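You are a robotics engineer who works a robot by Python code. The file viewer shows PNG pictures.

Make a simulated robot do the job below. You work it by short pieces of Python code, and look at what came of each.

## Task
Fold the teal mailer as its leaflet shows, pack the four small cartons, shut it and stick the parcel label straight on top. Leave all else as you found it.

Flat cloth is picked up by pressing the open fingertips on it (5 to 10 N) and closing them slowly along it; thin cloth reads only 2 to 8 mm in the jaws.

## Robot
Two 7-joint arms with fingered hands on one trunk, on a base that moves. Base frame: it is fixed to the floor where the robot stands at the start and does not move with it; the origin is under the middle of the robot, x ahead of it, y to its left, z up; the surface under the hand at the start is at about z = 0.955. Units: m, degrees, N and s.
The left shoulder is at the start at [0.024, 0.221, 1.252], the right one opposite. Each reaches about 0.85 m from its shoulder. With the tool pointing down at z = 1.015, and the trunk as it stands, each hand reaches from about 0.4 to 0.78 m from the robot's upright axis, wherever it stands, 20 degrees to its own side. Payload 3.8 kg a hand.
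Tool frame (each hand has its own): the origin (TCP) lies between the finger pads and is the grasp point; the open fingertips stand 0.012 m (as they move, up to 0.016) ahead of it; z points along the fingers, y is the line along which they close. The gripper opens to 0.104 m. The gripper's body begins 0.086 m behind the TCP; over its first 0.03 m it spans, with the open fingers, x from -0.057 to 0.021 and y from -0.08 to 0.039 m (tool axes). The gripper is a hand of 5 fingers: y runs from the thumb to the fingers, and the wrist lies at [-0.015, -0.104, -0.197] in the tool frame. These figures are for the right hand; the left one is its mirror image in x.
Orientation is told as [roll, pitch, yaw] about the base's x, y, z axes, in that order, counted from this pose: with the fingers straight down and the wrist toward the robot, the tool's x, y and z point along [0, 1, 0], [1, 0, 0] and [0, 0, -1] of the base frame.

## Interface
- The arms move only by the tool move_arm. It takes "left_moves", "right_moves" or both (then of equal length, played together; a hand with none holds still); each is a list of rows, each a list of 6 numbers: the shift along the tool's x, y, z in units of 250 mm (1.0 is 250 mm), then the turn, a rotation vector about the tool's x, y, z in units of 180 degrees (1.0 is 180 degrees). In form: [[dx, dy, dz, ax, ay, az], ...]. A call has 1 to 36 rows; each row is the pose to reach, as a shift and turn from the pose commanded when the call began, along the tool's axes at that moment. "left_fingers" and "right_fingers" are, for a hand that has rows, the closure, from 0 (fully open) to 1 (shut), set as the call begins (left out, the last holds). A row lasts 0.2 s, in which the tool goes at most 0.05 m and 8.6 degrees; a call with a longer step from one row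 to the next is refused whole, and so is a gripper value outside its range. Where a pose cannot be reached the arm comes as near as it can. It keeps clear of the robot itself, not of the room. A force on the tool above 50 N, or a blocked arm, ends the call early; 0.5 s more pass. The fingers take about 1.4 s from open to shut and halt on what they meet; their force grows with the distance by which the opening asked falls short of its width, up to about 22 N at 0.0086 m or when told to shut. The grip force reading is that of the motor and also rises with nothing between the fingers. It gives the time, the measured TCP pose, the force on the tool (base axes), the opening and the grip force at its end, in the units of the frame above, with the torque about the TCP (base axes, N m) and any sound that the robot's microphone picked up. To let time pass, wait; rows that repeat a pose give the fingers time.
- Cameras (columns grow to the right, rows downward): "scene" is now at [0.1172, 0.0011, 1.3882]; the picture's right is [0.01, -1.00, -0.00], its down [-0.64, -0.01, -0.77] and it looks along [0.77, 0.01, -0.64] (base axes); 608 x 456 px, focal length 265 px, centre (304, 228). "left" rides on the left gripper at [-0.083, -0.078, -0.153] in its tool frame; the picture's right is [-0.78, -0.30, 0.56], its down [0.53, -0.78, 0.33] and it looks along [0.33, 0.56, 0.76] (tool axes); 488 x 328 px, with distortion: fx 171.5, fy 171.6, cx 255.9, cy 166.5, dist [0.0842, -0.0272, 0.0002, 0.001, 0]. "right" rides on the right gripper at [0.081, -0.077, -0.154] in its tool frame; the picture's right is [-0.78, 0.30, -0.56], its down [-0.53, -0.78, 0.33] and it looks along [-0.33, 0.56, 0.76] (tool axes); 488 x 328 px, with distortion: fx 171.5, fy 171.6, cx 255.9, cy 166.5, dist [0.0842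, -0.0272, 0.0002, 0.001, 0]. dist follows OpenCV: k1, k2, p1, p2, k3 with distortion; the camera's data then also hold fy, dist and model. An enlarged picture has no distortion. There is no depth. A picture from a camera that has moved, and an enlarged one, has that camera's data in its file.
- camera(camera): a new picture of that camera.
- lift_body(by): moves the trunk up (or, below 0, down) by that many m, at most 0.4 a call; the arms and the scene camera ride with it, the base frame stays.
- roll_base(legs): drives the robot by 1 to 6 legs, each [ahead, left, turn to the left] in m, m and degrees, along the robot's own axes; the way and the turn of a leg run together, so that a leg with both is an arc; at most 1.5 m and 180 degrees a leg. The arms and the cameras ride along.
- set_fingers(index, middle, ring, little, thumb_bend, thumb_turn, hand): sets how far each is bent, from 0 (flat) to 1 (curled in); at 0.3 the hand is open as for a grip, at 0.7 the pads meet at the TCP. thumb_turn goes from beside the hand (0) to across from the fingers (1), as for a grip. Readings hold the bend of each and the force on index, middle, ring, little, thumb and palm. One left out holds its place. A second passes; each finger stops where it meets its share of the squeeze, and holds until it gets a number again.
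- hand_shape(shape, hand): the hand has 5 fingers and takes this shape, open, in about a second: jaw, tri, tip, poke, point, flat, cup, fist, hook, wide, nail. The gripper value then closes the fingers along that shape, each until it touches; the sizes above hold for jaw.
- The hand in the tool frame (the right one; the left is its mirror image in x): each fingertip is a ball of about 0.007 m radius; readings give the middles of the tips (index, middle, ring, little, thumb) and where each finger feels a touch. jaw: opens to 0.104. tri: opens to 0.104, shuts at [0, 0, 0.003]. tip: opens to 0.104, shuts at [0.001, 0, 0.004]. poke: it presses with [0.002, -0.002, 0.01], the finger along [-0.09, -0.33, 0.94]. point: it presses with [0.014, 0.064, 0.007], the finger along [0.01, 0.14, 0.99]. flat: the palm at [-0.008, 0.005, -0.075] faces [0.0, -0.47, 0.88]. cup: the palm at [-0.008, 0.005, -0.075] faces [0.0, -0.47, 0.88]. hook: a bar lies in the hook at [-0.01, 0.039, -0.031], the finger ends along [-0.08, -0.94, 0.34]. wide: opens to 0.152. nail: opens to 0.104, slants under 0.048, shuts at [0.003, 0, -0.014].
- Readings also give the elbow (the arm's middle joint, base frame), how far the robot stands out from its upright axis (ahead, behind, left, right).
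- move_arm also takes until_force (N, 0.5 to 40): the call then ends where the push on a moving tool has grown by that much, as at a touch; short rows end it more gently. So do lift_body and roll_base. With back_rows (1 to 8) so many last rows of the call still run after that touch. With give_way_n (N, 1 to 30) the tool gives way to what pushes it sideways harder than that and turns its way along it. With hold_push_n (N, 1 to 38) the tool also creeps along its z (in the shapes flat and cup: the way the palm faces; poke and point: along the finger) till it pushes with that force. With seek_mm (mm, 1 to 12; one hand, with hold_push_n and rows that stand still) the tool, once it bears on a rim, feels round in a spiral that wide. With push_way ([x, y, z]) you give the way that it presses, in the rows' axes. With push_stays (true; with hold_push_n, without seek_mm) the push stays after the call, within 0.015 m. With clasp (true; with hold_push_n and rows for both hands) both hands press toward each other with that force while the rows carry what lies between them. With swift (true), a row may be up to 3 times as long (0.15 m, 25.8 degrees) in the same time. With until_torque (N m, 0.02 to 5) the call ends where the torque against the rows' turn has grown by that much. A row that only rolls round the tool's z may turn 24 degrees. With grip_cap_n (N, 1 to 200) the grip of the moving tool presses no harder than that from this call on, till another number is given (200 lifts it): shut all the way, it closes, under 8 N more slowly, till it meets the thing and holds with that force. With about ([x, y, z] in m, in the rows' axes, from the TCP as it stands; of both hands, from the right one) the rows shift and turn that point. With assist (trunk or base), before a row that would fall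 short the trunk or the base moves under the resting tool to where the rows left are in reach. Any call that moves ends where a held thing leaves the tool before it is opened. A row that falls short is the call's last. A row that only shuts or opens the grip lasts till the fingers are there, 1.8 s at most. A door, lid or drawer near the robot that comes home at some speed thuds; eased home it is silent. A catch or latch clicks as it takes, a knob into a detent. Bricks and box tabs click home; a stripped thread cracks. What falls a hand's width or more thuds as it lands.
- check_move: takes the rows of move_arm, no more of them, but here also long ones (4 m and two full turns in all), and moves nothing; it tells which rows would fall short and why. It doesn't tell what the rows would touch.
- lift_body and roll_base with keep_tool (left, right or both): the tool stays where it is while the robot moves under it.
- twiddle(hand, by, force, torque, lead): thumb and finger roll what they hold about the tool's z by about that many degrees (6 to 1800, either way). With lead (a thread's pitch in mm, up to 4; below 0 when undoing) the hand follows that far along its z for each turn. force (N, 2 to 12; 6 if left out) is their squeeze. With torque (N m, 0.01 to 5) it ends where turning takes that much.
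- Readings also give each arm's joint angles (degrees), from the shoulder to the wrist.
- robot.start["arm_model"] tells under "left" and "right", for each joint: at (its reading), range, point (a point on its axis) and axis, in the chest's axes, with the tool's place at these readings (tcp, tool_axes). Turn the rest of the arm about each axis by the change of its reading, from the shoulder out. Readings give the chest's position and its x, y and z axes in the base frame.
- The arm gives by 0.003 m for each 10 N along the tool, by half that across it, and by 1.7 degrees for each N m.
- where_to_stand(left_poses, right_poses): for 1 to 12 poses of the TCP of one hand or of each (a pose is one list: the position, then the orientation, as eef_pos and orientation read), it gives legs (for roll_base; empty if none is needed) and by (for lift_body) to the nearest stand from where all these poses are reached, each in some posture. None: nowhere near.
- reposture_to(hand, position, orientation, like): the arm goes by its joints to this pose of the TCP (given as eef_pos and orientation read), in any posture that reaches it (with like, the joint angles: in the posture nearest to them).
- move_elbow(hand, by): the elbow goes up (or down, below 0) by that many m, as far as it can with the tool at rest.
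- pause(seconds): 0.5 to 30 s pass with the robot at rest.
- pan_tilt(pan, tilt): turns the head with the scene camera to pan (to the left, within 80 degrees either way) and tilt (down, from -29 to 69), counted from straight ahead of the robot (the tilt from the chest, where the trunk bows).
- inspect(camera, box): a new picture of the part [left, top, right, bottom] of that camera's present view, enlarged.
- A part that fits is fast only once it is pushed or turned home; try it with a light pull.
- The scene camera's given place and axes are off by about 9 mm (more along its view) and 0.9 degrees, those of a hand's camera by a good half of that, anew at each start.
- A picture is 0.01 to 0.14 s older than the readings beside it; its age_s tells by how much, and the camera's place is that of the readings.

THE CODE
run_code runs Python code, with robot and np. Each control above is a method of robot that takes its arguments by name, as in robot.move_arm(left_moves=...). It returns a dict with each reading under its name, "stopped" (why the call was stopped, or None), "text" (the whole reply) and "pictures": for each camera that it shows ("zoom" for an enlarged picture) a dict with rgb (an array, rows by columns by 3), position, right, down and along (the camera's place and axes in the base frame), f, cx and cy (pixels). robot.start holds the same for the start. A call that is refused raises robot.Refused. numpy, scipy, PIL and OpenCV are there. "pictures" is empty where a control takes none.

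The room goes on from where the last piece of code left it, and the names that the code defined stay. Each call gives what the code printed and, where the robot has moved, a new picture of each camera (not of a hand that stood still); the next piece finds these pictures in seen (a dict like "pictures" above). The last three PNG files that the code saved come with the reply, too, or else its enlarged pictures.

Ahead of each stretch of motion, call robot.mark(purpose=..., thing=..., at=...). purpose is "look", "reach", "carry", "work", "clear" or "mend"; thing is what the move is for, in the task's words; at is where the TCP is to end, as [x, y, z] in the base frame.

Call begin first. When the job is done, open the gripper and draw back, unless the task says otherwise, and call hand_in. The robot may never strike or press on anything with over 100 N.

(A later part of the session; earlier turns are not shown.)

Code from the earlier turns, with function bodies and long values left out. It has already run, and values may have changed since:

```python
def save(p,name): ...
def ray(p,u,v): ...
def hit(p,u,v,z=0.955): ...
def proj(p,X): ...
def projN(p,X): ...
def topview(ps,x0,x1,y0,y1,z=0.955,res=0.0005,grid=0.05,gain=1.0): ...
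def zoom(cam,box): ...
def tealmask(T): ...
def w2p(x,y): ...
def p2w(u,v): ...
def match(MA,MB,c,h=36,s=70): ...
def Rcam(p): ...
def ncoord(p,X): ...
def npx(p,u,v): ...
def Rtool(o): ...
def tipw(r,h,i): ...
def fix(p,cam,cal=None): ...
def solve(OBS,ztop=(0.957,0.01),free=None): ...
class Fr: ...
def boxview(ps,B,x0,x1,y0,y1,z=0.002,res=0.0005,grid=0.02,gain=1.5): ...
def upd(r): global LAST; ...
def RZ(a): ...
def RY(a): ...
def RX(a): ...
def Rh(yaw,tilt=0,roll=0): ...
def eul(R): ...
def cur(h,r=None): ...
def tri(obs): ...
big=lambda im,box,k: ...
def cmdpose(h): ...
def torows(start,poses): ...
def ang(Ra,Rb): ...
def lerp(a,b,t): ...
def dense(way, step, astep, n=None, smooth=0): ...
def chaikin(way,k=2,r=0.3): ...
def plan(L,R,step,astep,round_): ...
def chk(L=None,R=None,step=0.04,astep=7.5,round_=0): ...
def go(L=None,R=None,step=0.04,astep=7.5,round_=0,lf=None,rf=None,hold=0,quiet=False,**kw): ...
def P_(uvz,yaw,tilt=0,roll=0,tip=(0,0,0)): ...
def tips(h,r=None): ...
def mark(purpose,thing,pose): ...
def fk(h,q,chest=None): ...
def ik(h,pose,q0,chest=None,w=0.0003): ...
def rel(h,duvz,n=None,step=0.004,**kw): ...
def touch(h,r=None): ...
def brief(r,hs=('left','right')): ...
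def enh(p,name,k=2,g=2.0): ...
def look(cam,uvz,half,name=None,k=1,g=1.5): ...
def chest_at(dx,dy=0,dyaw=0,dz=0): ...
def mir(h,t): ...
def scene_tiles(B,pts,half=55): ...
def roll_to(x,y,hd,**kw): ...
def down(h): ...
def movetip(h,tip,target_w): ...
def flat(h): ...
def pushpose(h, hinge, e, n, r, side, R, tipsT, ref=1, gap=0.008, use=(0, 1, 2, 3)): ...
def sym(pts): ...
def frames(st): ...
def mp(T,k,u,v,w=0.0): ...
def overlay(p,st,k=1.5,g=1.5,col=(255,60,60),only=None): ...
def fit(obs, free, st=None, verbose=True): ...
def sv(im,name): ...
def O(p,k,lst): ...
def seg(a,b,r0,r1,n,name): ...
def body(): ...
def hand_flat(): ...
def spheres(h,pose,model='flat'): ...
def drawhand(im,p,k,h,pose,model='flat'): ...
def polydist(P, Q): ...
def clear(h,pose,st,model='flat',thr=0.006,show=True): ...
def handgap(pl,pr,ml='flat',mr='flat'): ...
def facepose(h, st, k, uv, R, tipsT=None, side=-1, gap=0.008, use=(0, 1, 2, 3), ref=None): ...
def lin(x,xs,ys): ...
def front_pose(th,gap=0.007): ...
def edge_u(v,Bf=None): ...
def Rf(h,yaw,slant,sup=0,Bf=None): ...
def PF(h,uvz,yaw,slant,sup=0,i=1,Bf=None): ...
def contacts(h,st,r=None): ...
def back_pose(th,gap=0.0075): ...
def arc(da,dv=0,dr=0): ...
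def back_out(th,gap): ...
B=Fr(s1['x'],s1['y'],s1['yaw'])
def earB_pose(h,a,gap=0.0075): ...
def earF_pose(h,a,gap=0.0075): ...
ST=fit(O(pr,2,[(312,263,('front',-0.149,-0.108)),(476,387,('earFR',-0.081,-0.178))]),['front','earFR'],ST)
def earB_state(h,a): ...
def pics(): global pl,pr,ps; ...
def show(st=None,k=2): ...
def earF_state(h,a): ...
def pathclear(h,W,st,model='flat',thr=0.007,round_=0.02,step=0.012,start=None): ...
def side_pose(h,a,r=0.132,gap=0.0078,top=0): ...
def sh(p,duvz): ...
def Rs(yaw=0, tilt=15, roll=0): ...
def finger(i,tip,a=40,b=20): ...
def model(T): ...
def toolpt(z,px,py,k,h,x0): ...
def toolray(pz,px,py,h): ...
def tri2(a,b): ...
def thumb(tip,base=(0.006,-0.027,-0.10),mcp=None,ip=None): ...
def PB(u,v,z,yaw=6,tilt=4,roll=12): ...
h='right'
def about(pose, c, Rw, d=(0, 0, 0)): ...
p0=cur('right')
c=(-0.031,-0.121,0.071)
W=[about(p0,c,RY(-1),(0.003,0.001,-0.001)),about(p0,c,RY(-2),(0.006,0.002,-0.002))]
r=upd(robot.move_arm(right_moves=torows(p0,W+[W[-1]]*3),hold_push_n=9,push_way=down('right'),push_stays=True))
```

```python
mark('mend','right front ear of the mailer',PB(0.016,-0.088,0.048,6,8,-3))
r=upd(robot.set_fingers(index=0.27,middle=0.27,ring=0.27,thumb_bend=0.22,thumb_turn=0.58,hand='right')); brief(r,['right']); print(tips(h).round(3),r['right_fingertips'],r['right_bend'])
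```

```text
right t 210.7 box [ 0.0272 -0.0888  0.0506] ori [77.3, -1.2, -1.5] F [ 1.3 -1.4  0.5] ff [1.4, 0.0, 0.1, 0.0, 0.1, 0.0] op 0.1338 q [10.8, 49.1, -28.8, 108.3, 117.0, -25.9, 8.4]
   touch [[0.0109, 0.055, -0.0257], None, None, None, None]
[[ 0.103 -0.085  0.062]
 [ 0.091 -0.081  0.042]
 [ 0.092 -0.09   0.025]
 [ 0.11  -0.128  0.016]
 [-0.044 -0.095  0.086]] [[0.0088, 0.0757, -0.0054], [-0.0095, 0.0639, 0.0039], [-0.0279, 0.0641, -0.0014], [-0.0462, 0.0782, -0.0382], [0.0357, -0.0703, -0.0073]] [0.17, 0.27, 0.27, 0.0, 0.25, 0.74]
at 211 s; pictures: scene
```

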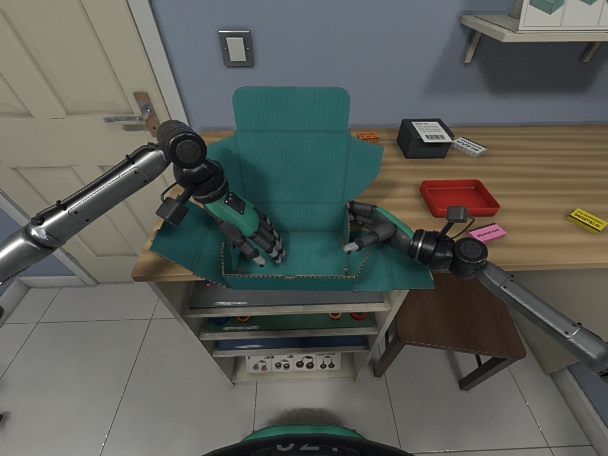

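```python
W=[PB(0.022,-0.089,0.052,6,9,-3),PB(0.02,-0.089,0.049,6,8,-3),PB(0.02,-0.089,0.040,6,8,-3)]
r=go(R=W,step=0.003,until_force=10,grip_cap_n=5); print(tips(h).round(3),r['right_fingertips'],r['right_bend']); contacts('right',dict(ST,back=88))
show(dict(ST,back=88,front=72,earFR=65))
```

```text
STOPPED: stopped in row 6 (right hand): the force on the tool changed by as much as was asked; the commanded pose now lies on the row's line, as far along as t
right t 212.7 box [ 0.0196 -0.0898  0.0445] ori [81.4, -3.1, -0.5] F [ 1.5 -1.4  1.9] ff [1.2, 0.0, 0.1, 0.4, 0.5, 2.0] op 0.1346 q [5.8, 43.5, -23.3, 105.9, 122.3, -31.1, -0.6]
   touch [[0.0095, 0.0558, -0.0261], None, None, [-0.0549, 0.0395, -0.068], [0.0224, -0.0538, -0.0467]]
[[ 0.091 -0.084  0.056]
 [ 0.083 -0.08   0.038]
 [ 0.085 -0.088  0.021]
 [ 0.104 -0.125  0.009]
 [-0.052 -0.105  0.096]] [[0.0066, 0.0725, -0.004], [-0.0095, 0.0639, 0.0039], [-0.0279, 0.0641, -0.0014], [-0.0462, 0.0782, -0.0382], [0.0534, -0.0696, -0.0151]] [0.21, 0.27, 0.27, 0.0, 0.12, 0.66]
   right 0 1.2 N at box [ 0.077 -0.108  0.061] near back [ 0.133 -0.108 -0.001] 0.0012
   right 3 0.4 N at box [ 0.07  -0.16   0.003] near sideR [ 0.07  -0.16   0.001] 0.0008
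   right 4 0.5 N at box [-0.03  -0.139  0.071] near earFR [-0.119 -0.18  -0.017] 0.0173
at 213 s; pictures: scene, right, a.png, b.png, c.png
```

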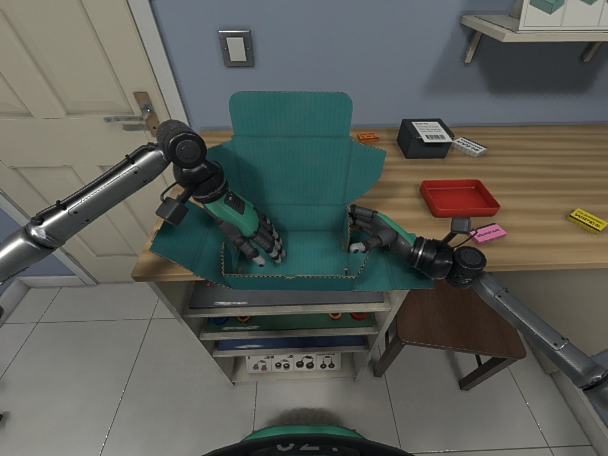

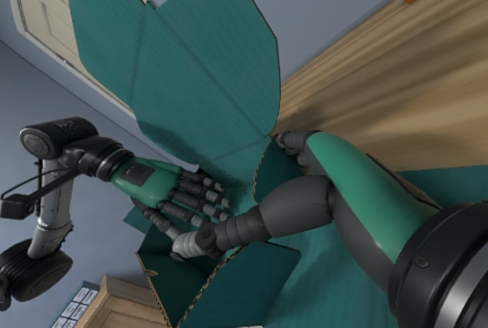

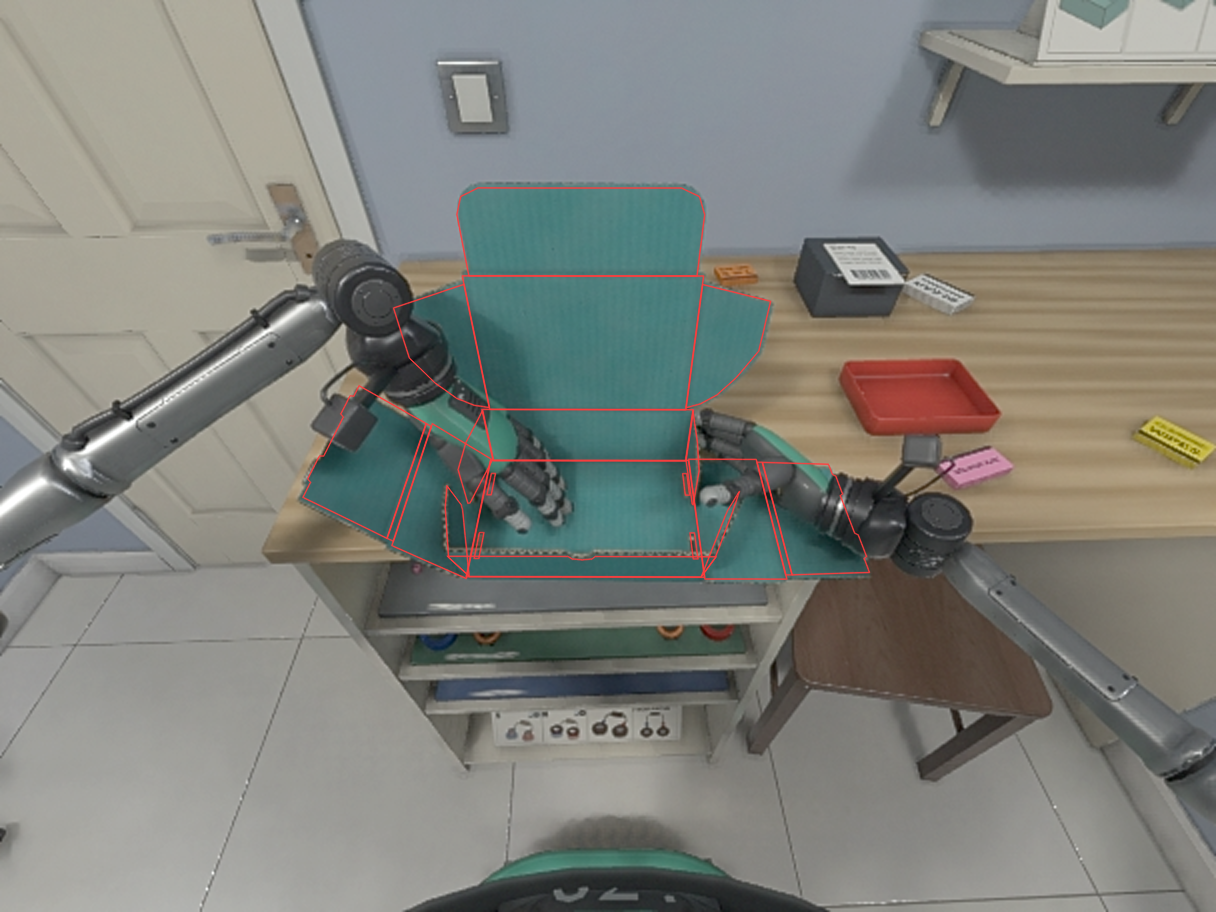

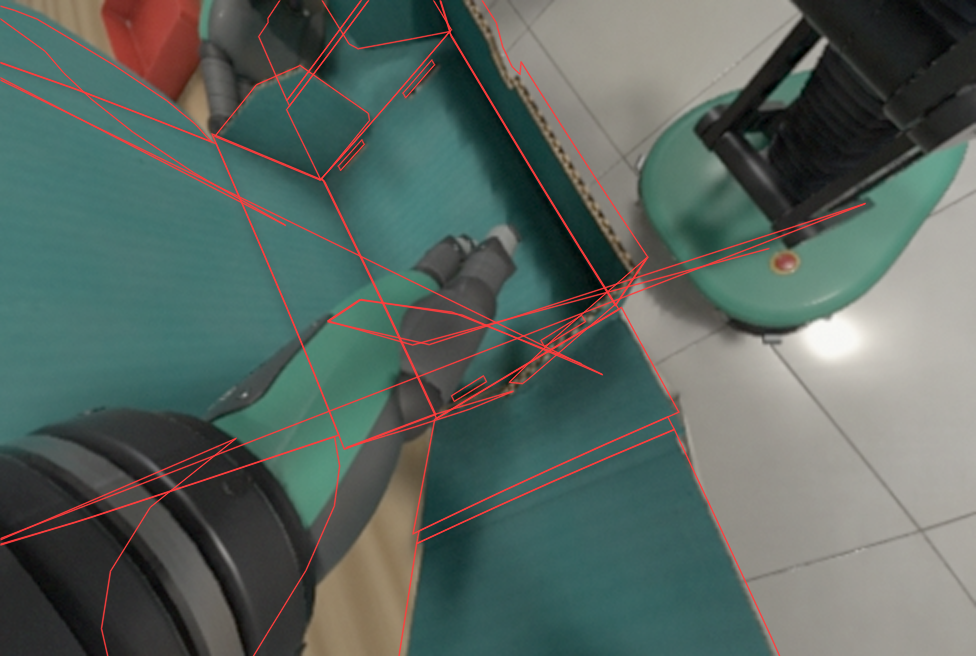

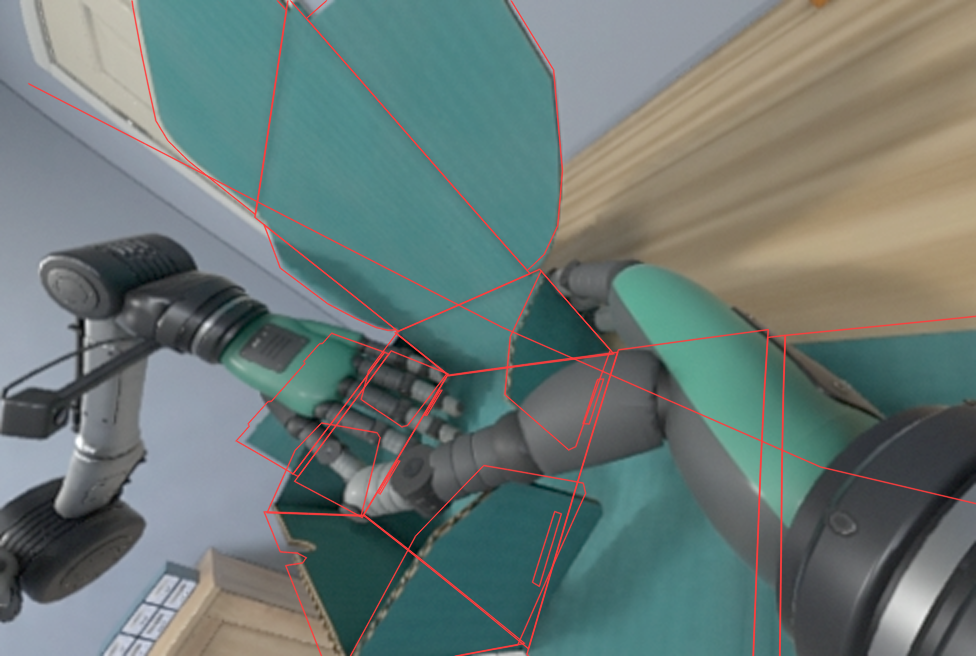

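```python
mark('work','right side flap of the mailer',cur('right'))
r=upd(robot.move_arm(right_moves=[[0]*6]*4,hold_push_n=18,push_way=down('right'),push_stays=True)); brief(r); print(tips(h).round(3),r['right_fingertips'],r['right_bend']); contacts('right',dict(ST,back=88,front=75,earFR=58))
show(dict(ST,back=88,front=75,earFR=58))
```

```text
left t 214.1 box [-0.0098  0.1275  0.03  ] ori [0.6, 23.2, -94.7] F [-1.5  2.  16.8] ff [0.1, 16.8, 0.0, 0.1, 0.1, 0.0] op 0.0962 q [54.3, 42.3, -52.0, 107.8, 73.7, -95.2, -34.6]
   touch [None, [0.0114, 0.1096, -0.0168], None, None, None]
right t 214.1 box [ 0.0196 -0.089   0.0411] ori [80.1, -3.9, -0.5] F [ 0.4  0.6 15.1] ff [2.0, 0.0, 0.1, 4.2, 0.0, 10.6] op 0.1359 q [5.8, 43.3, -23.5, 105.7, 121.4, -30.8, -1.6]
   touch [[0.0103, 0.0557, -0.0275], None, None, [-0.0541, 0.0338, -0.0701], None]
[[ 0.09  -0.083  0.055]
 [ 0.083 -0.079  0.035]
 [ 0.086 -0.088  0.018]
 [ 0.104 -0.125  0.008]
 [-0.05  -0.106  0.102]] [[0.0082, 0.0716, -0.004], [-0.0095, 0.0639, 0.0039], [-0.0279, 0.0641, -0.0014], [-0.0454, 0.0775, -0.0387], [0.0633, -0.0671, -0.0203]] [0.21, 0.27, 0.27, 0.0, 0.17, 0.57]
   right 0 2.0 N at box [ 0.077 -0.108  0.06 ] near back [ 0.132 -0.108 -0.001] 0.0009
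   right 3 4.2 N at box [ 0.065 -0.163  0.002] near sideR [ 0.065 -0.163  0.   ] 0.0005
at 214 s; pictures: scene, right, a.png, b.png, c.png
```

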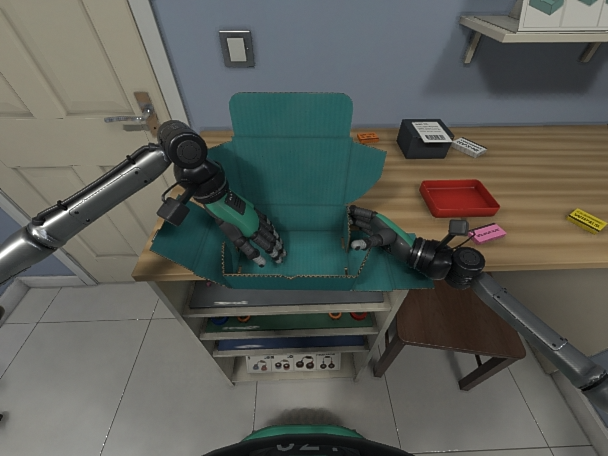

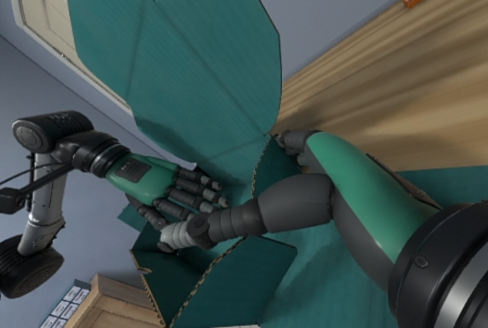

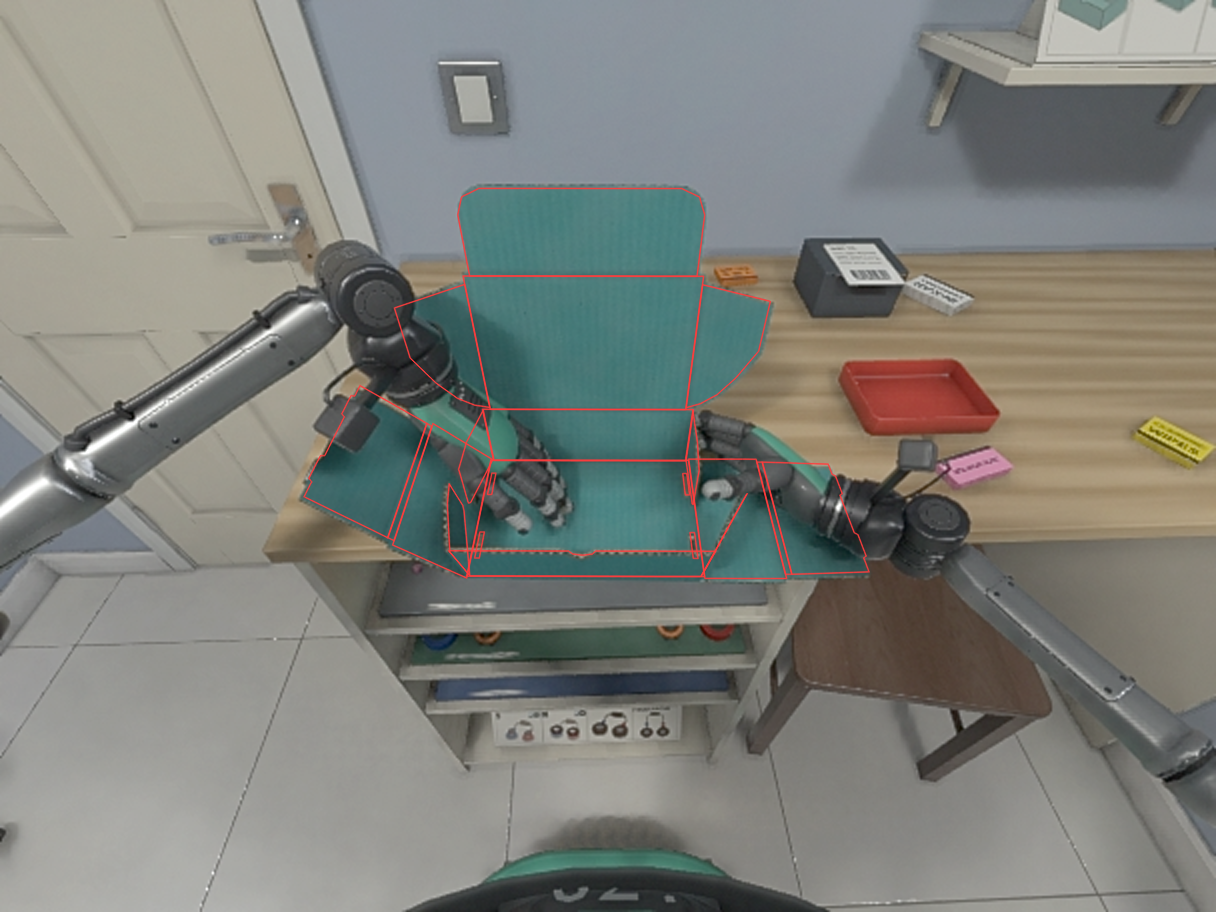

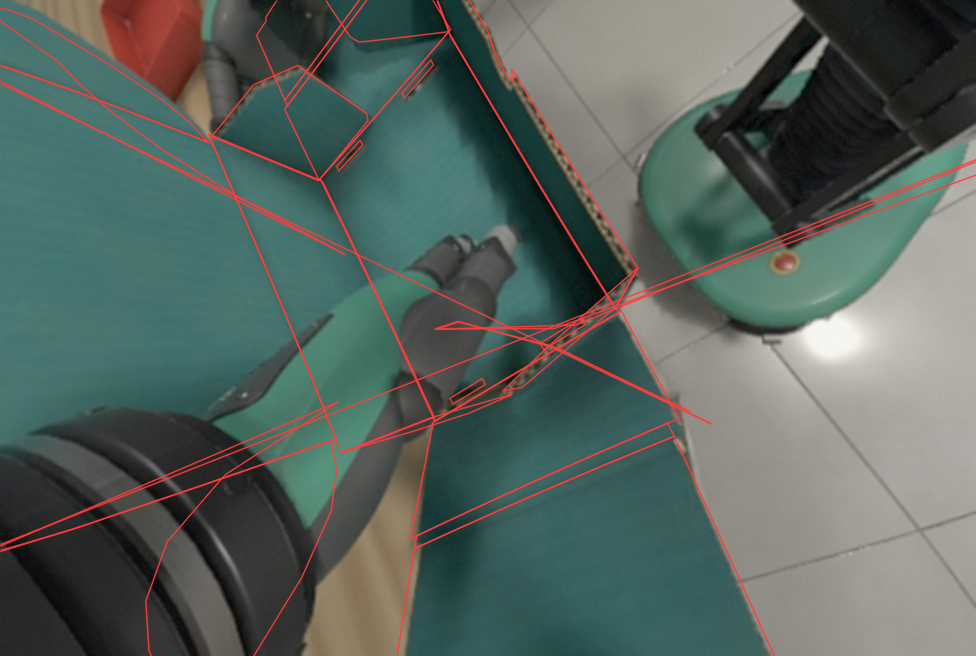

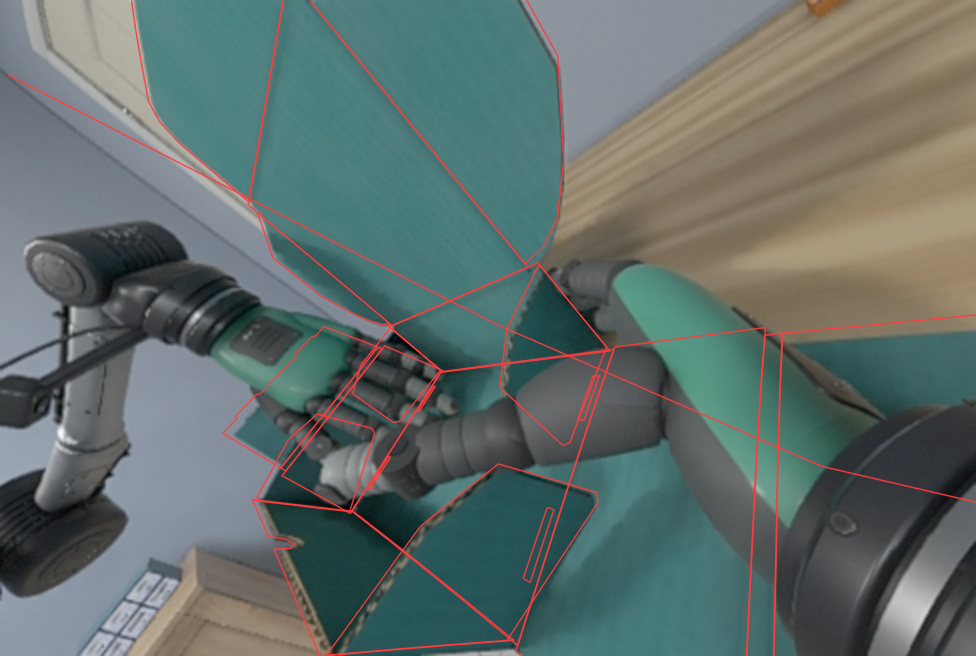

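```python
ST.update(back=88.,front=75.,earFR=58.,earBR=88.)
JO=np.array([[0.006,0.059,0.003],[-0.011,0.059,0.004],[-0.028,0.06,0],[-0.043,0.057,-0.019],[0,-0.06,0.002]])
JS=np.array([[0.006,0.007,0.004],[-0.011,0.007,0.004],[-0.027,0.008,0],[-0.042,0.01,-0.012],[0,-0.008,0.003]])
def jt(c,h='right'): return (JO*(1-c)+JS*c)*([-1,1,1] if h=='left' else [1,1,1])
def jm(c): return model(jt(c))
def Rj(h,tau,yaw=90,roll=0):
    s=1 if h=='left' else -1
    return B.R@Rh(-s*yaw,tau,roll)
print(B.R.T@Rj('left',30))
def rollst(h,th,de,f=0.5):
    S='L' if h=='left' else 'R'
    return dict(ST,**{'side'+S:th,'strip'+S:de*f,'inner'+S:de*(1-f),'earF'+S:max(ST['earF'+S],min(90,th)),'earB'+S:max(ST['earB'+S],min(90,th))})
def rollpose(h,th,de,rho,tau,c,yaw=90,u=0.008,gap=0.0075):
    s=1 if h=='left' else -1; S='L' if h=='left' else 'R'; st=rollst(h,th,de); R=Rj(h,tau,yaw)
    X=mp(frames(st),'inner'+S,u,s*(0.193+rho),-gap)
    return (X-R@jt(c,h)[1],R),st
h='left'; c=0.47
SEQ=[(40,0,0.05,58,84),(50,5,0.05,56,84),(70,10,0.052,54,85),(90,15,0.054,52,86),(91,45,0.055,48,87),(91,70,0.052,38,88),(91,95,0.05,24,90),(91,115,0.056,13,90),(91,135,0.061,2,90)]
for th,de,rho,tau,yaw in SEQ:
    p,st=rollpose(h,th,de,rho,tau,c,yaw); T=B.l(p[0]+jt(c,h)@p[1].T); print(th,de,T[[0,1,2,4]].round(3).tolist()); clear(h,p,st,jm(c),thr=0.006)
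```

```text
[[ 1.     0.     0.   ]
 [ 0.    -0.866 -0.5  ]
 [ 0.     0.5   -0.866]]
40 0 [[-0.009, 0.216, 0.081], [0.008, 0.217, 0.081], [0.024, 0.222, 0.084], [-0.007, 0.254, 0.022]]
    innerL/index -9 [-0.011, 0.262, -0.0] innerL/ring -8 [0.023, 0.268, -0.001] innerL/little 3  innerL/middle -8 [0.007, 0.256, 0.0]
50 5 [[-0.009, 0.197, 0.102], [0.008, 0.198, 0.101], [0.024, 0.203, 0.105], [-0.007, 0.237, 0.044]]
    innerL/index -5 [-0.011, 0.264, -0.005] innerL/ring -2 [0.023, 0.269, -0.007] innerL/middle -9 [0.007, 0.264, -0.0]
70 10 [[-0.009, 0.154, 0.129], [0.008, 0.155, 0.129], [0.024, 0.159, 0.132], [-0.007, 0.196, 0.073]]
    innerL/index -2 [-0.009, 0.245, -0.006] innerL/ring 3  innerL/middle -1 [0.008, 0.245, -0.007]
90 15 [[-0.009, 0.103, 0.138], [0.008, 0.103, 0.138], [0.024, 0.107, 0.141], [-0.006, 0.147, 0.084]]
    innerL/index -1 [-0.009, 0.248, -0.007] innerL/ring 4  innerL/middle 0 [0.008, 0.247, -0.008]
91 45 [[-0.009, 0.072, 0.127], [0.008, 0.073, 0.127], [0.024, 0.076, 0.13], [-0.006, 0.12, 0.076]]
    sideL/thumb 1 [-0.006, 0.185, -0.011] stripL/thumb 2  innerL/index -1 [-0.009, 0.249, -0.007] innerL/ring 4  innerL/thumb 6  innerL/middle -1 [0.008, 0.248, -0.007]
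91 70 [[-0.009, 0.059, 0.107], [0.008, 0.059, 0.107], [0.024, 0.062, 0.11], [-0.005, 0.115, 0.065]]
    earFL/thumb 5  earBL/thumb 4  sideL/thumb -4 [-0.005, 0.174, -0.005] stripL/thumb 2  innerL/index 0 [-0.009, 0.245, -0.008] innerL/ring 4  innerL/middle -1 [0.008, 0.245, -0.007]
91 95 [[-0.009, 0.055, 0.084], [0.008, 0.055, 0.084], [0.025, 0.055, 0.088], [-0.003, 0.119, 0.057]]
    earBL/thumb 5  sideL/thumb 0 [-0.003, 0.166, -0.009] innerL/index 0 [-0.009, 0.243, -0.008] innerL/ring 3  innerL/middle 0 [0.008, 0.243, -0.008]
91 115 [[-0.009, 0.051, 0.064], [0.008, 0.051, 0.063], [0.025, 0.051, 0.067], [-0.003, 0.12, 0.049]]
    earBL/thumb 5  sideL/thumb 0 [-0.003, 0.158, -0.009] stripL/thumb 3  innerL/index 0 [-0.009, 0.249, -0.008] innerL/ring 3  innerL/middle 0 [0.008, 0.249, -0.008]
91 135 [[-0.009, 0.056, 0.042], [0.008, 0.056, 0.041], [0.025, 0.055, 0.045], [-0.003, 0.126, 0.04]]
    sideL/thumb 4  stripL/thumb 4  innerL/index 0 [-0.009, 0.254, -0.008] innerL/ring 3  innerL/middle 0 [0.008, 0.254, -0.008]
at 214 s; pictures: none, as the robot has not moved
```

```python
SEQ=[(46,0,0.052,60,84),(56,5,0.052,57,84),(72,10,0.053,53,85),(90,15,0.055,48,86),(91,45,0.055,37,87),(91,70,0.051,26,88),(91,95,0.049,20,90),(91,115,0.055,12,90),(91,135,0.058,2,90)]
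RP=[rollpose(h,th,de,rho,tau,c,yaw) for th,de,rho,tau,yaw in SEQ]
for (p,st),s in zip(RP,SEQ):
    T=B.l(p[0]+jt(c,h)@p[1].T); print(s[:2],T[[1,4]].round(3).tolist()); clear(h,p,st,jm(c),thr=0.004)
W=[PF(h,(0.003,0.032,0.065),-88,60),PF(h,(0.003,0.075,0.125),-87,48),PF(h,(0.003,0.17,0.155),-85,24),PF(h,(0.005,0.245,0.15),-84,2)]
pathclear(h,W,ST,round_=0.02,thr=0.008)
def JP(h,uvz,tau,c,yaw=90,i=1,roll=0):
    R=Rj(h,tau,yaw,roll); return B.w(uvz)-R@jt(c,h)[i],R
A0=[JP(h,(0.008,0.275,0.095),50,c,84),JP(h,(0.008,0.24,0.085),60,c,84)]
print(B.l(W[-1][0]+JO*[-1,1,1]@W[-1][1].T).round(3))
chk(W+A0+[p for p,_ in RP]);
```

```text
(46, 0) [[0.008, 0.209, 0.093], [-0.007, 0.245, 0.033]]
    innerL/index -6 [-0.011, 0.265, -0.003] innerL/ring -4 [0.023, 0.271, -0.004] innerL/middle -8 [0.007, 0.266, 0.002]
(56, 5) [[0.008, 0.188, 0.112], [-0.007, 0.227, 0.054]]
    innerL/index -2 [-0.011, 0.266, -0.007] innerL/ring 1 [0.023, 0.271, -0.01] innerL/middle -6 [0.007, 0.267, -0.003]
(72, 10) [[0.008, 0.151, 0.131], [-0.007, 0.193, 0.076]]
    innerL/index -2 [-0.009, 0.246, -0.006] innerL/ring 3  innerL/middle -1 [0.008, 0.246, -0.007]
(90, 15) [[0.008, 0.103, 0.139], [-0.006, 0.15, 0.088]]
    innerL/index -1 [-0.009, 0.249, -0.007] innerL/ring 4  innerL/middle 0 [0.008, 0.248, -0.008]
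(91, 45) [[0.008, 0.073, 0.127], [-0.006, 0.129, 0.086]]
    innerL/index -1 [-0.009, 0.249, -0.007] innerL/ring 4  innerL/middle -1 [0.008, 0.248, -0.007]
(91, 70) [[0.008, 0.06, 0.106], [-0.005, 0.124, 0.077]]
    innerL/index 0 [-0.009, 0.244, -0.008] innerL/ring 4  innerL/middle -1 [0.008, 0.244, -0.007]
(91, 95) [[0.008, 0.056, 0.084], [-0.003, 0.122, 0.062]]
    sideL/thumb 3  innerL/index 0 [-0.009, 0.242, -0.008] innerL/ring 4  innerL/middle 0 [0.008, 0.242, -0.008]
(91, 115) [[0.008, 0.052, 0.064], [-0.003, 0.121, 0.05]]
    sideL/thumb 1 [-0.003, 0.159, -0.011] stripL/thumb 4  innerL/index 0 [-0.009, 0.248, -0.008] innerL/ring 3  innerL/middle -1 [0.008, 0.248, -0.007]
(91, 135) [[0.008, 0.058, 0.043], [-0.003, 0.129, 0.043]]
    innerL/index 0 [-0.009, 0.251, -0.008] innerL/ring 3  innerL/middle 0 [0.008, 0.251, -0.008]
0 [0.005 0.025 0.013] {'base/middle': 3, 'table/middle': 5}
[[-0.014  0.269  0.105]
 [ 0.003  0.27   0.104]
 [ 0.02   0.273  0.108]
 [ 0.033  0.288  0.122]
 [-0.018  0.366  0.036]]
23 rows: every row is in reach
left fingertips at the last pose, as now bent (base frame): [[0.356, 0.172, 1.02], [0.376, 0.158, 1.014], [0.4, 0.165, 1.018], [0.423, 0.183, 1.03], [0.333, 0.214, 1.043]]
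at 214 s; pictures: scene
```

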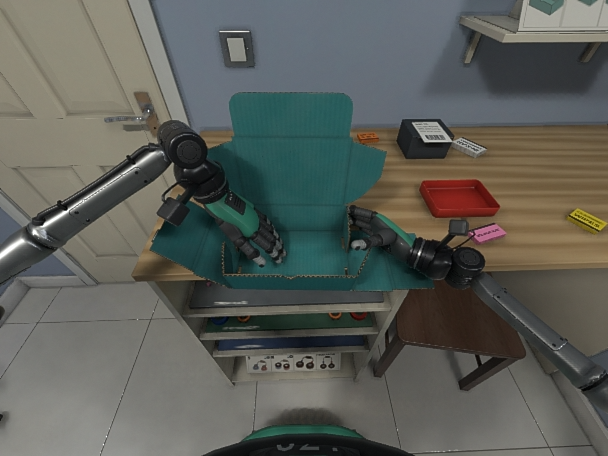

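```python
mark('reach','left side wall of the mailer',A0[-1])
W=[sh(w,(0,0,0.012)) for w in W]
r=go(W,step=0.04,round_=0.02); brief(r,['right'])
r=upd(robot.hand_shape(shape='jaw',hand='left')); brief(r,['left']); print(r['left_bend'],r['left_fingertips'])
show()
```

```text
left t 217.4 box [-0.0113  0.3211  0.0941] ori [-0.4, -32.4, -91.0] F [ 0.1 -0.1  0. ] ff [0.1, 0.0, 0.1, 0.0, 0.0, 0.0] op 0.0962 q [22.5, 67.6, -14.2, 80.9, 137.5, -89.3, -85.7]
right t 217.4 box [ 0.02   -0.0885  0.0405] ori [79.7, -4.2, -0.8] F [-0.8 -0.5 17.7] ff [1.5, 0.0, 0.1, 5.4, 0.0, 12.3] op 0.1362 q [5.9, 43.7, -23.7, 106.3, 120.8, -30.2, -1.1]
   touch [[0.0097, 0.0551, -0.0267], None, None, [-0.0545, 0.0341, -0.0699], None]
left t 218.3 box [-0.0111  0.3209  0.0937] ori [-0.4, -32.5, -90.9] F [-0.9  0.9  0.3] ff [0.0, 0.0, 0.0, 0.1, 0.0, 0.0] op 0.0996 q [22.6, 67.5, -14.3, 80.8, 137.4, -89.3, -85.8]
[0.29, 0.29, 0.27, 0.23, 0.33, 0.9] [[-0.006, 0.0587, 0.0012], [0.0112, 0.0606, 0.0039], [0.0282, 0.0637, -0.0011], [0.0455, 0.0616, -0.0215], [-0.0084, -0.0527, 0.0033]]
at 218 s; pictures: scene, left, a.png, b.png, c.png
```

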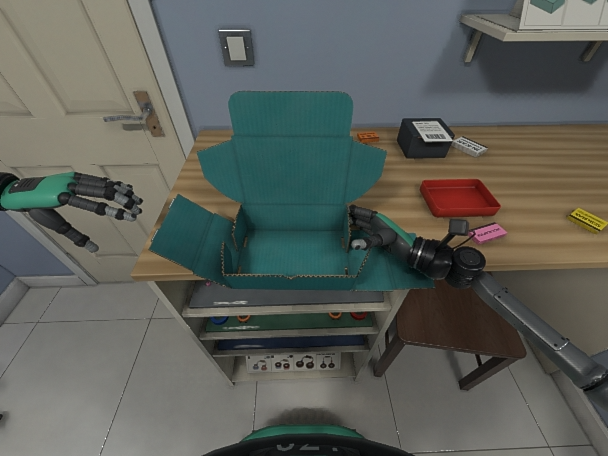

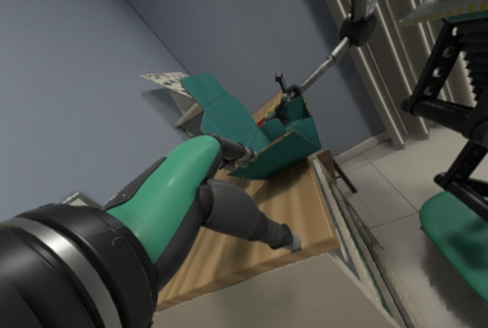

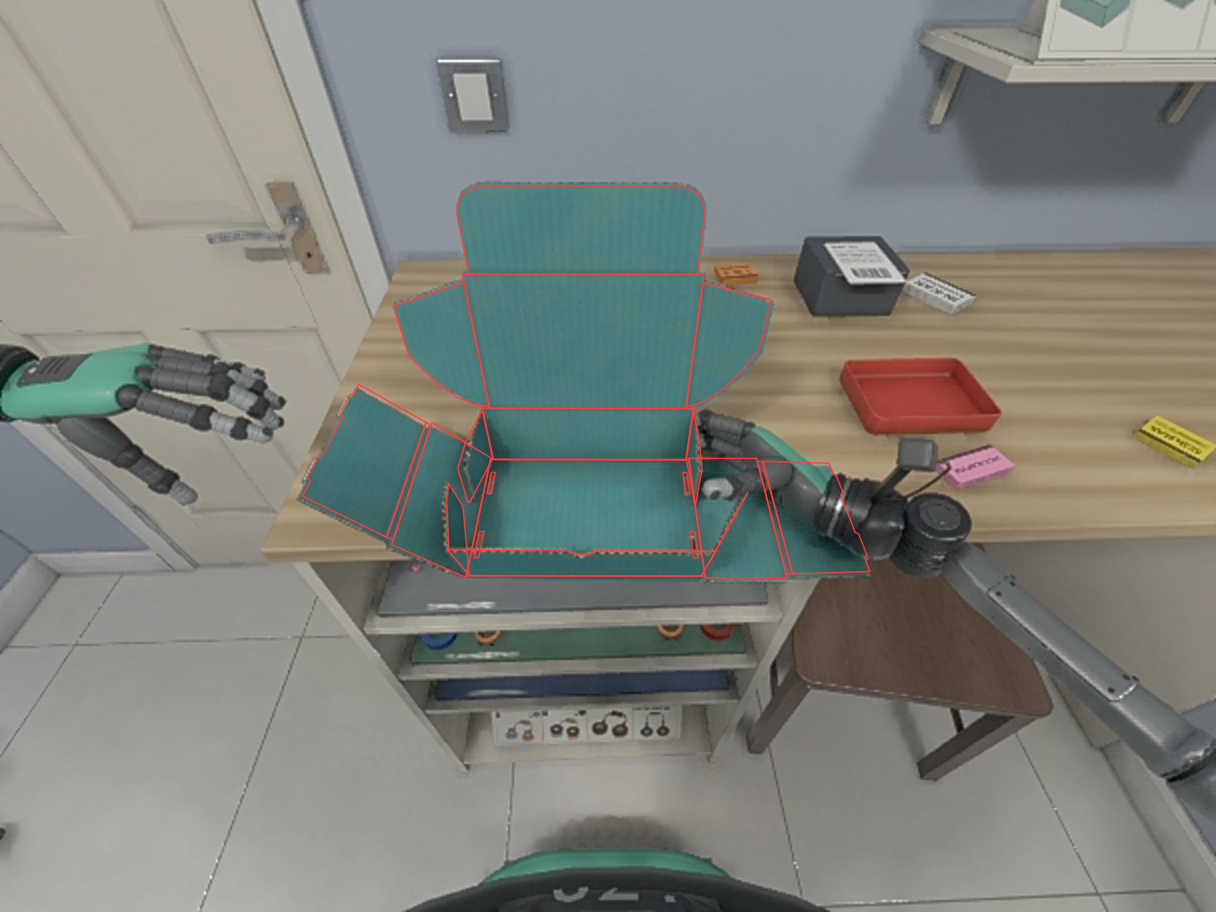

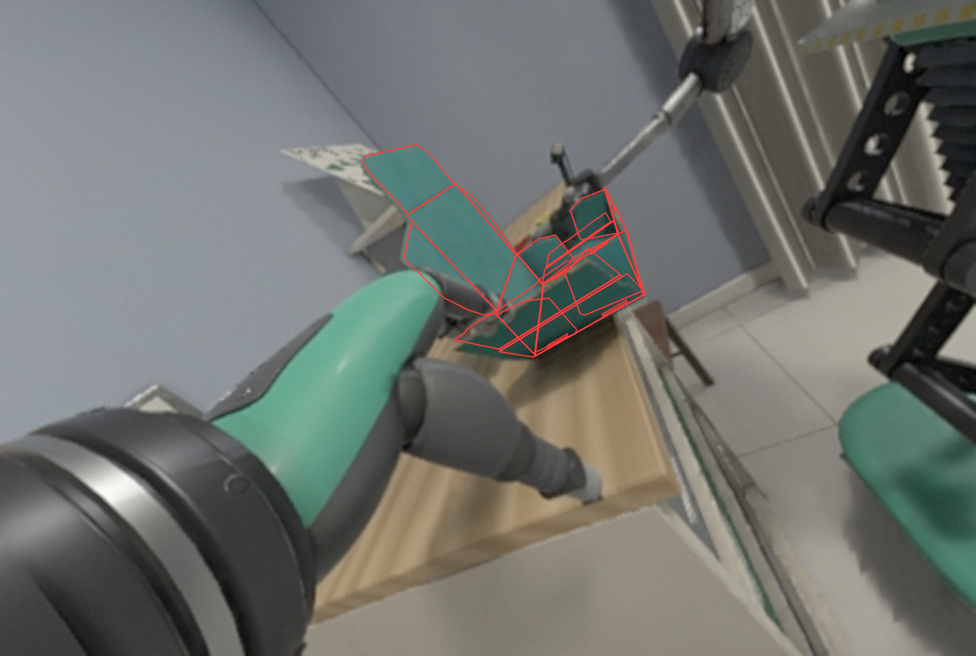

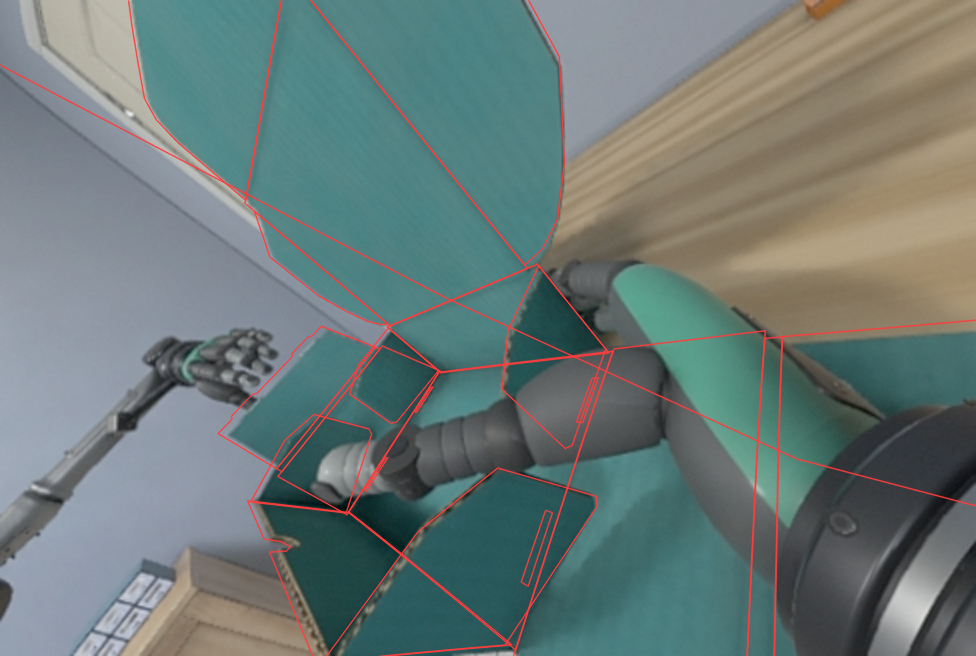

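```python
r=go(A0,step=0.02,lf=c,grip_cap_n=14); print(tips(h).round(3))
if not r.get('stopped') and np.linalg.norm(r['left_wrist_force'])<3:
    mark('work','left side wall of the mailer',RP[3][0])
    r=go([p for p,_ in RP[:4]],step=0.016); print(tips(h).round(3)); brief(r,['right'])
show(RP[3][1])
```

```text
left t 219.9 box [-0.0075  0.2557  0.0562] ori [-0.2, -60.0, -91.2] F [-1.   0.7  0.3] ff [0.1, 0.0, 0.0, 0.1, 0.1, 0.0] op 0.0551 q [15.8, 48.4, -9.3, 72.7, 146.1, -92.3, -94.6]
[[-0.013  0.235  0.084]
 [ 0.005  0.236  0.084]
 [ 0.022  0.241  0.086]
 [ 0.036  0.252  0.094]
 [-0.01   0.271  0.024]]
left t 222.0 box [-0.002   0.1291  0.118 ] ori [0.1, -47.9, -93.2] F [ 0.1  0.8 -0.5] ff [1.4, 0.0, 0.0, 0.0, 0.0, 0.1] op 0.0551 q [20.8, 50.5, -16.1, 99.3, 134.2, -70.4, -76.3]
   touch [[-0.01, 0.0359, 0.0122], None, None, None, None]
[[-0.007  0.103  0.141]
 [ 0.01   0.103  0.141]
 [ 0.027  0.108  0.144]
 [ 0.042  0.118  0.156]
 [-0.004  0.151  0.09 ]]
right t 222.0 box [ 0.0201 -0.0886  0.0406] ori [79.7, -4.2, -0.7] F [-1.2  0.7 17.8] ff [1.4, 0.0, 0.1, 5.3, 0.0, 12.4] op 0.1361 q [5.8, 43.5, -23.6, 106.0, 121.0, -30.4, -1.5]
   touch [[0.0105, 0.0536, -0.0268], None, None, [-0.0548, 0.0329, -0.07], None]
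at 222 s; pictures: scene, left, a.png, b.png, c.png
```

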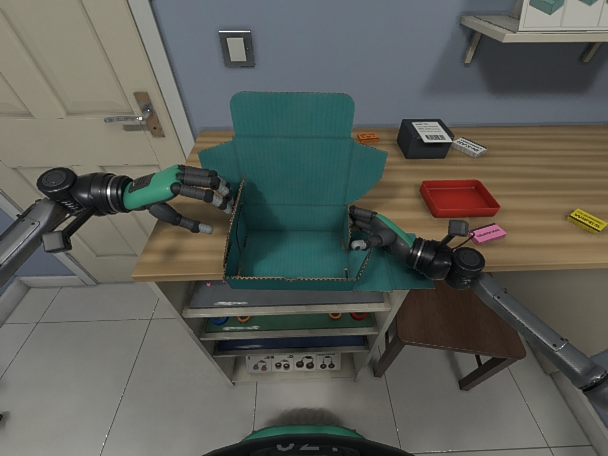

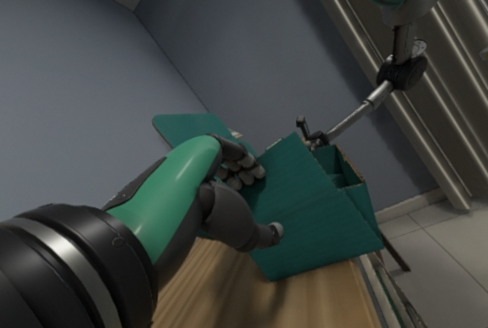

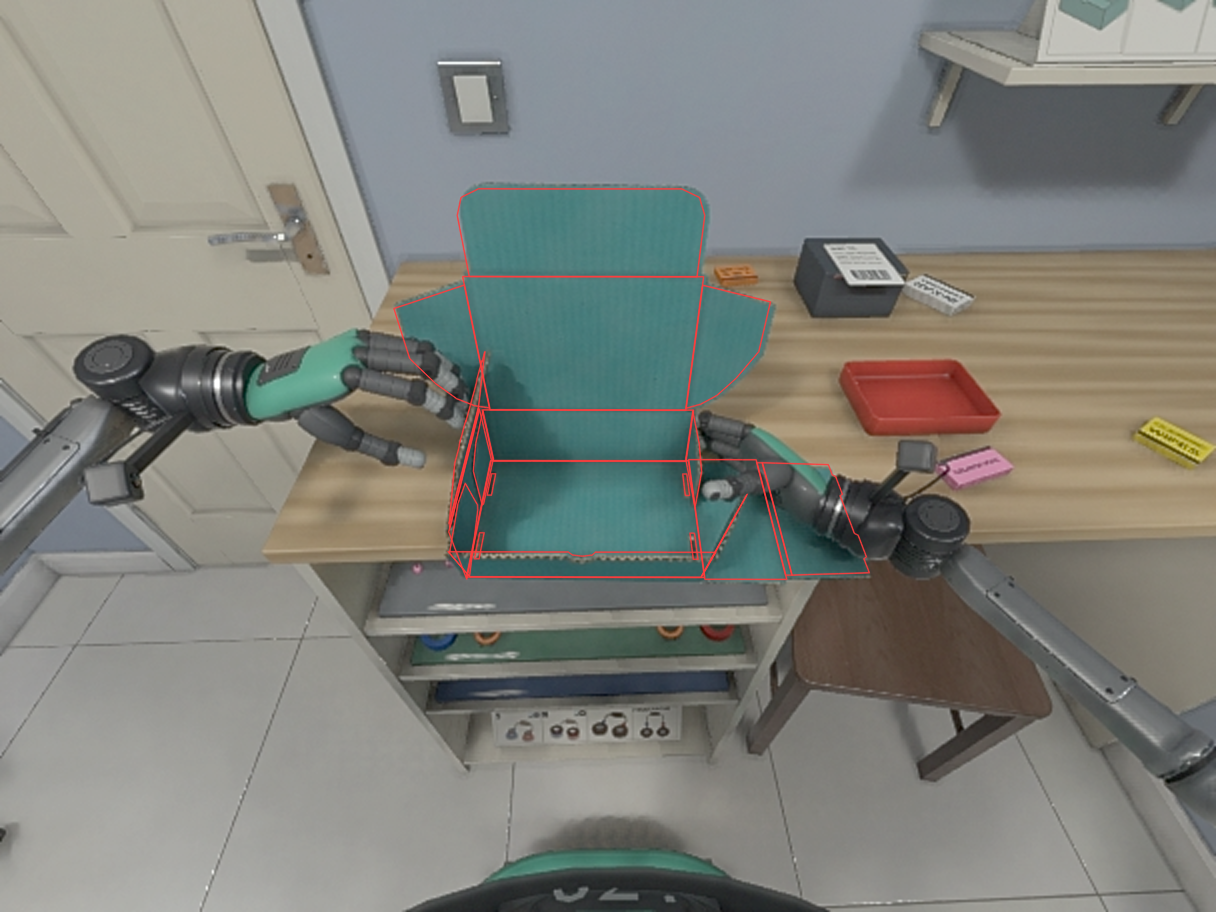

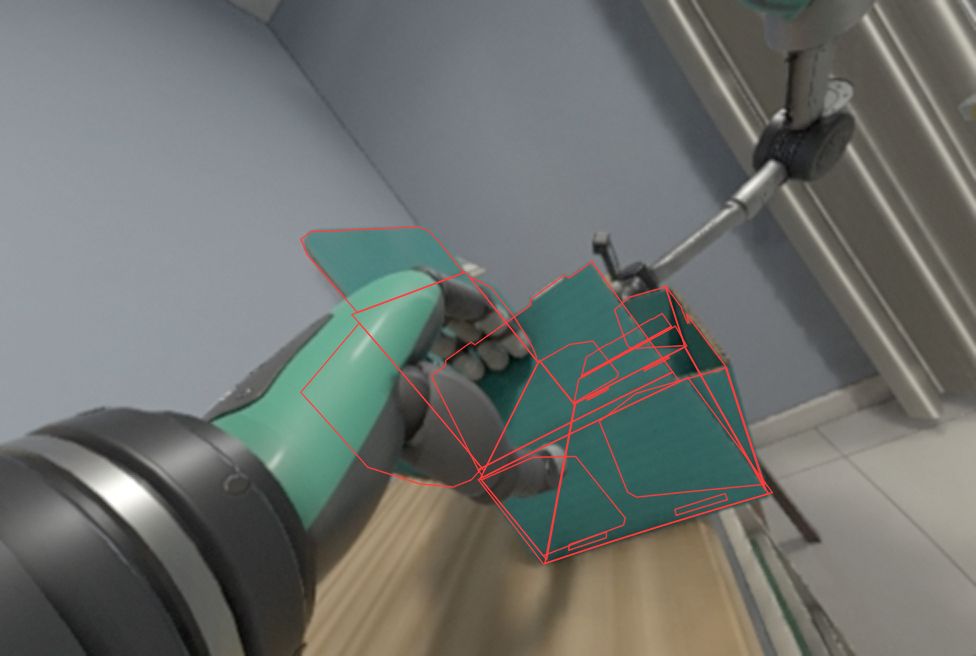

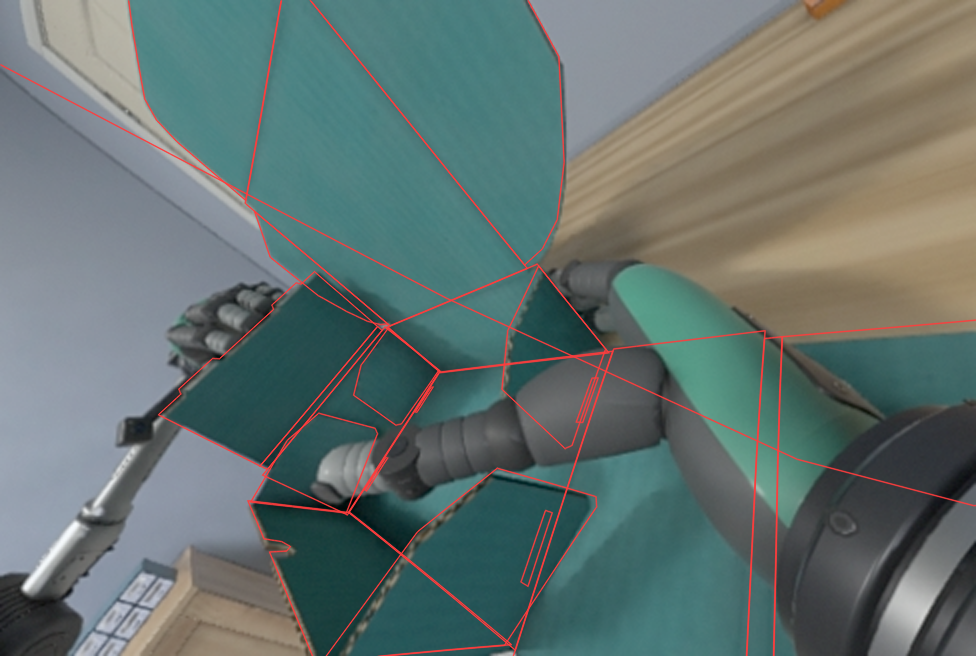

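```python
mark('work','left inner wall of the mailer',RP[6][0])
r=go([p for p,_ in RP[4:6]],step=0.01); print(tips(h).round(3)); brief(r,['right'])
ST['front']=73.
show(rollst(h,91,70))
```

```text
left t 223.5 box [-0.0045  0.0938  0.0947] ori [-0.1, -26.2, -94.7] F [1.3 1.3 3. ] ff [1.7, 1.5, 0.1, 0.0, 0.1, 0.0] op 0.0558 q [35.2, 51.9, -30.4, 106.1, 113.6, -68.7, -58.6]
   touch [[-0.009, 0.0381, 0.0114], [0.0072, 0.0343, 0.0115], None, None, None]
[[-0.009  0.06   0.107]
 [ 0.008  0.063  0.107]
 [ 0.024  0.064  0.11 ]
 [ 0.04   0.068  0.124]
 [-0.006  0.124  0.076]]
right t 223.5 box [ 0.0201 -0.0886  0.0405] ori [79.6, -4.1, -0.6] F [-0.7 -0.6 17.9] ff [1.4, 0.0, 0.1, 5.3, 0.0, 12.0] op 0.1357 q [5.8, 43.5, -23.7, 106.0, 120.9, -30.4, -1.4]
   touch [[0.0093, 0.0537, -0.0262], None, None, [-0.0537, 0.0341, -0.0692], None]
at 224 s; pictures: scene, left, a.png, b.png, c.png
```

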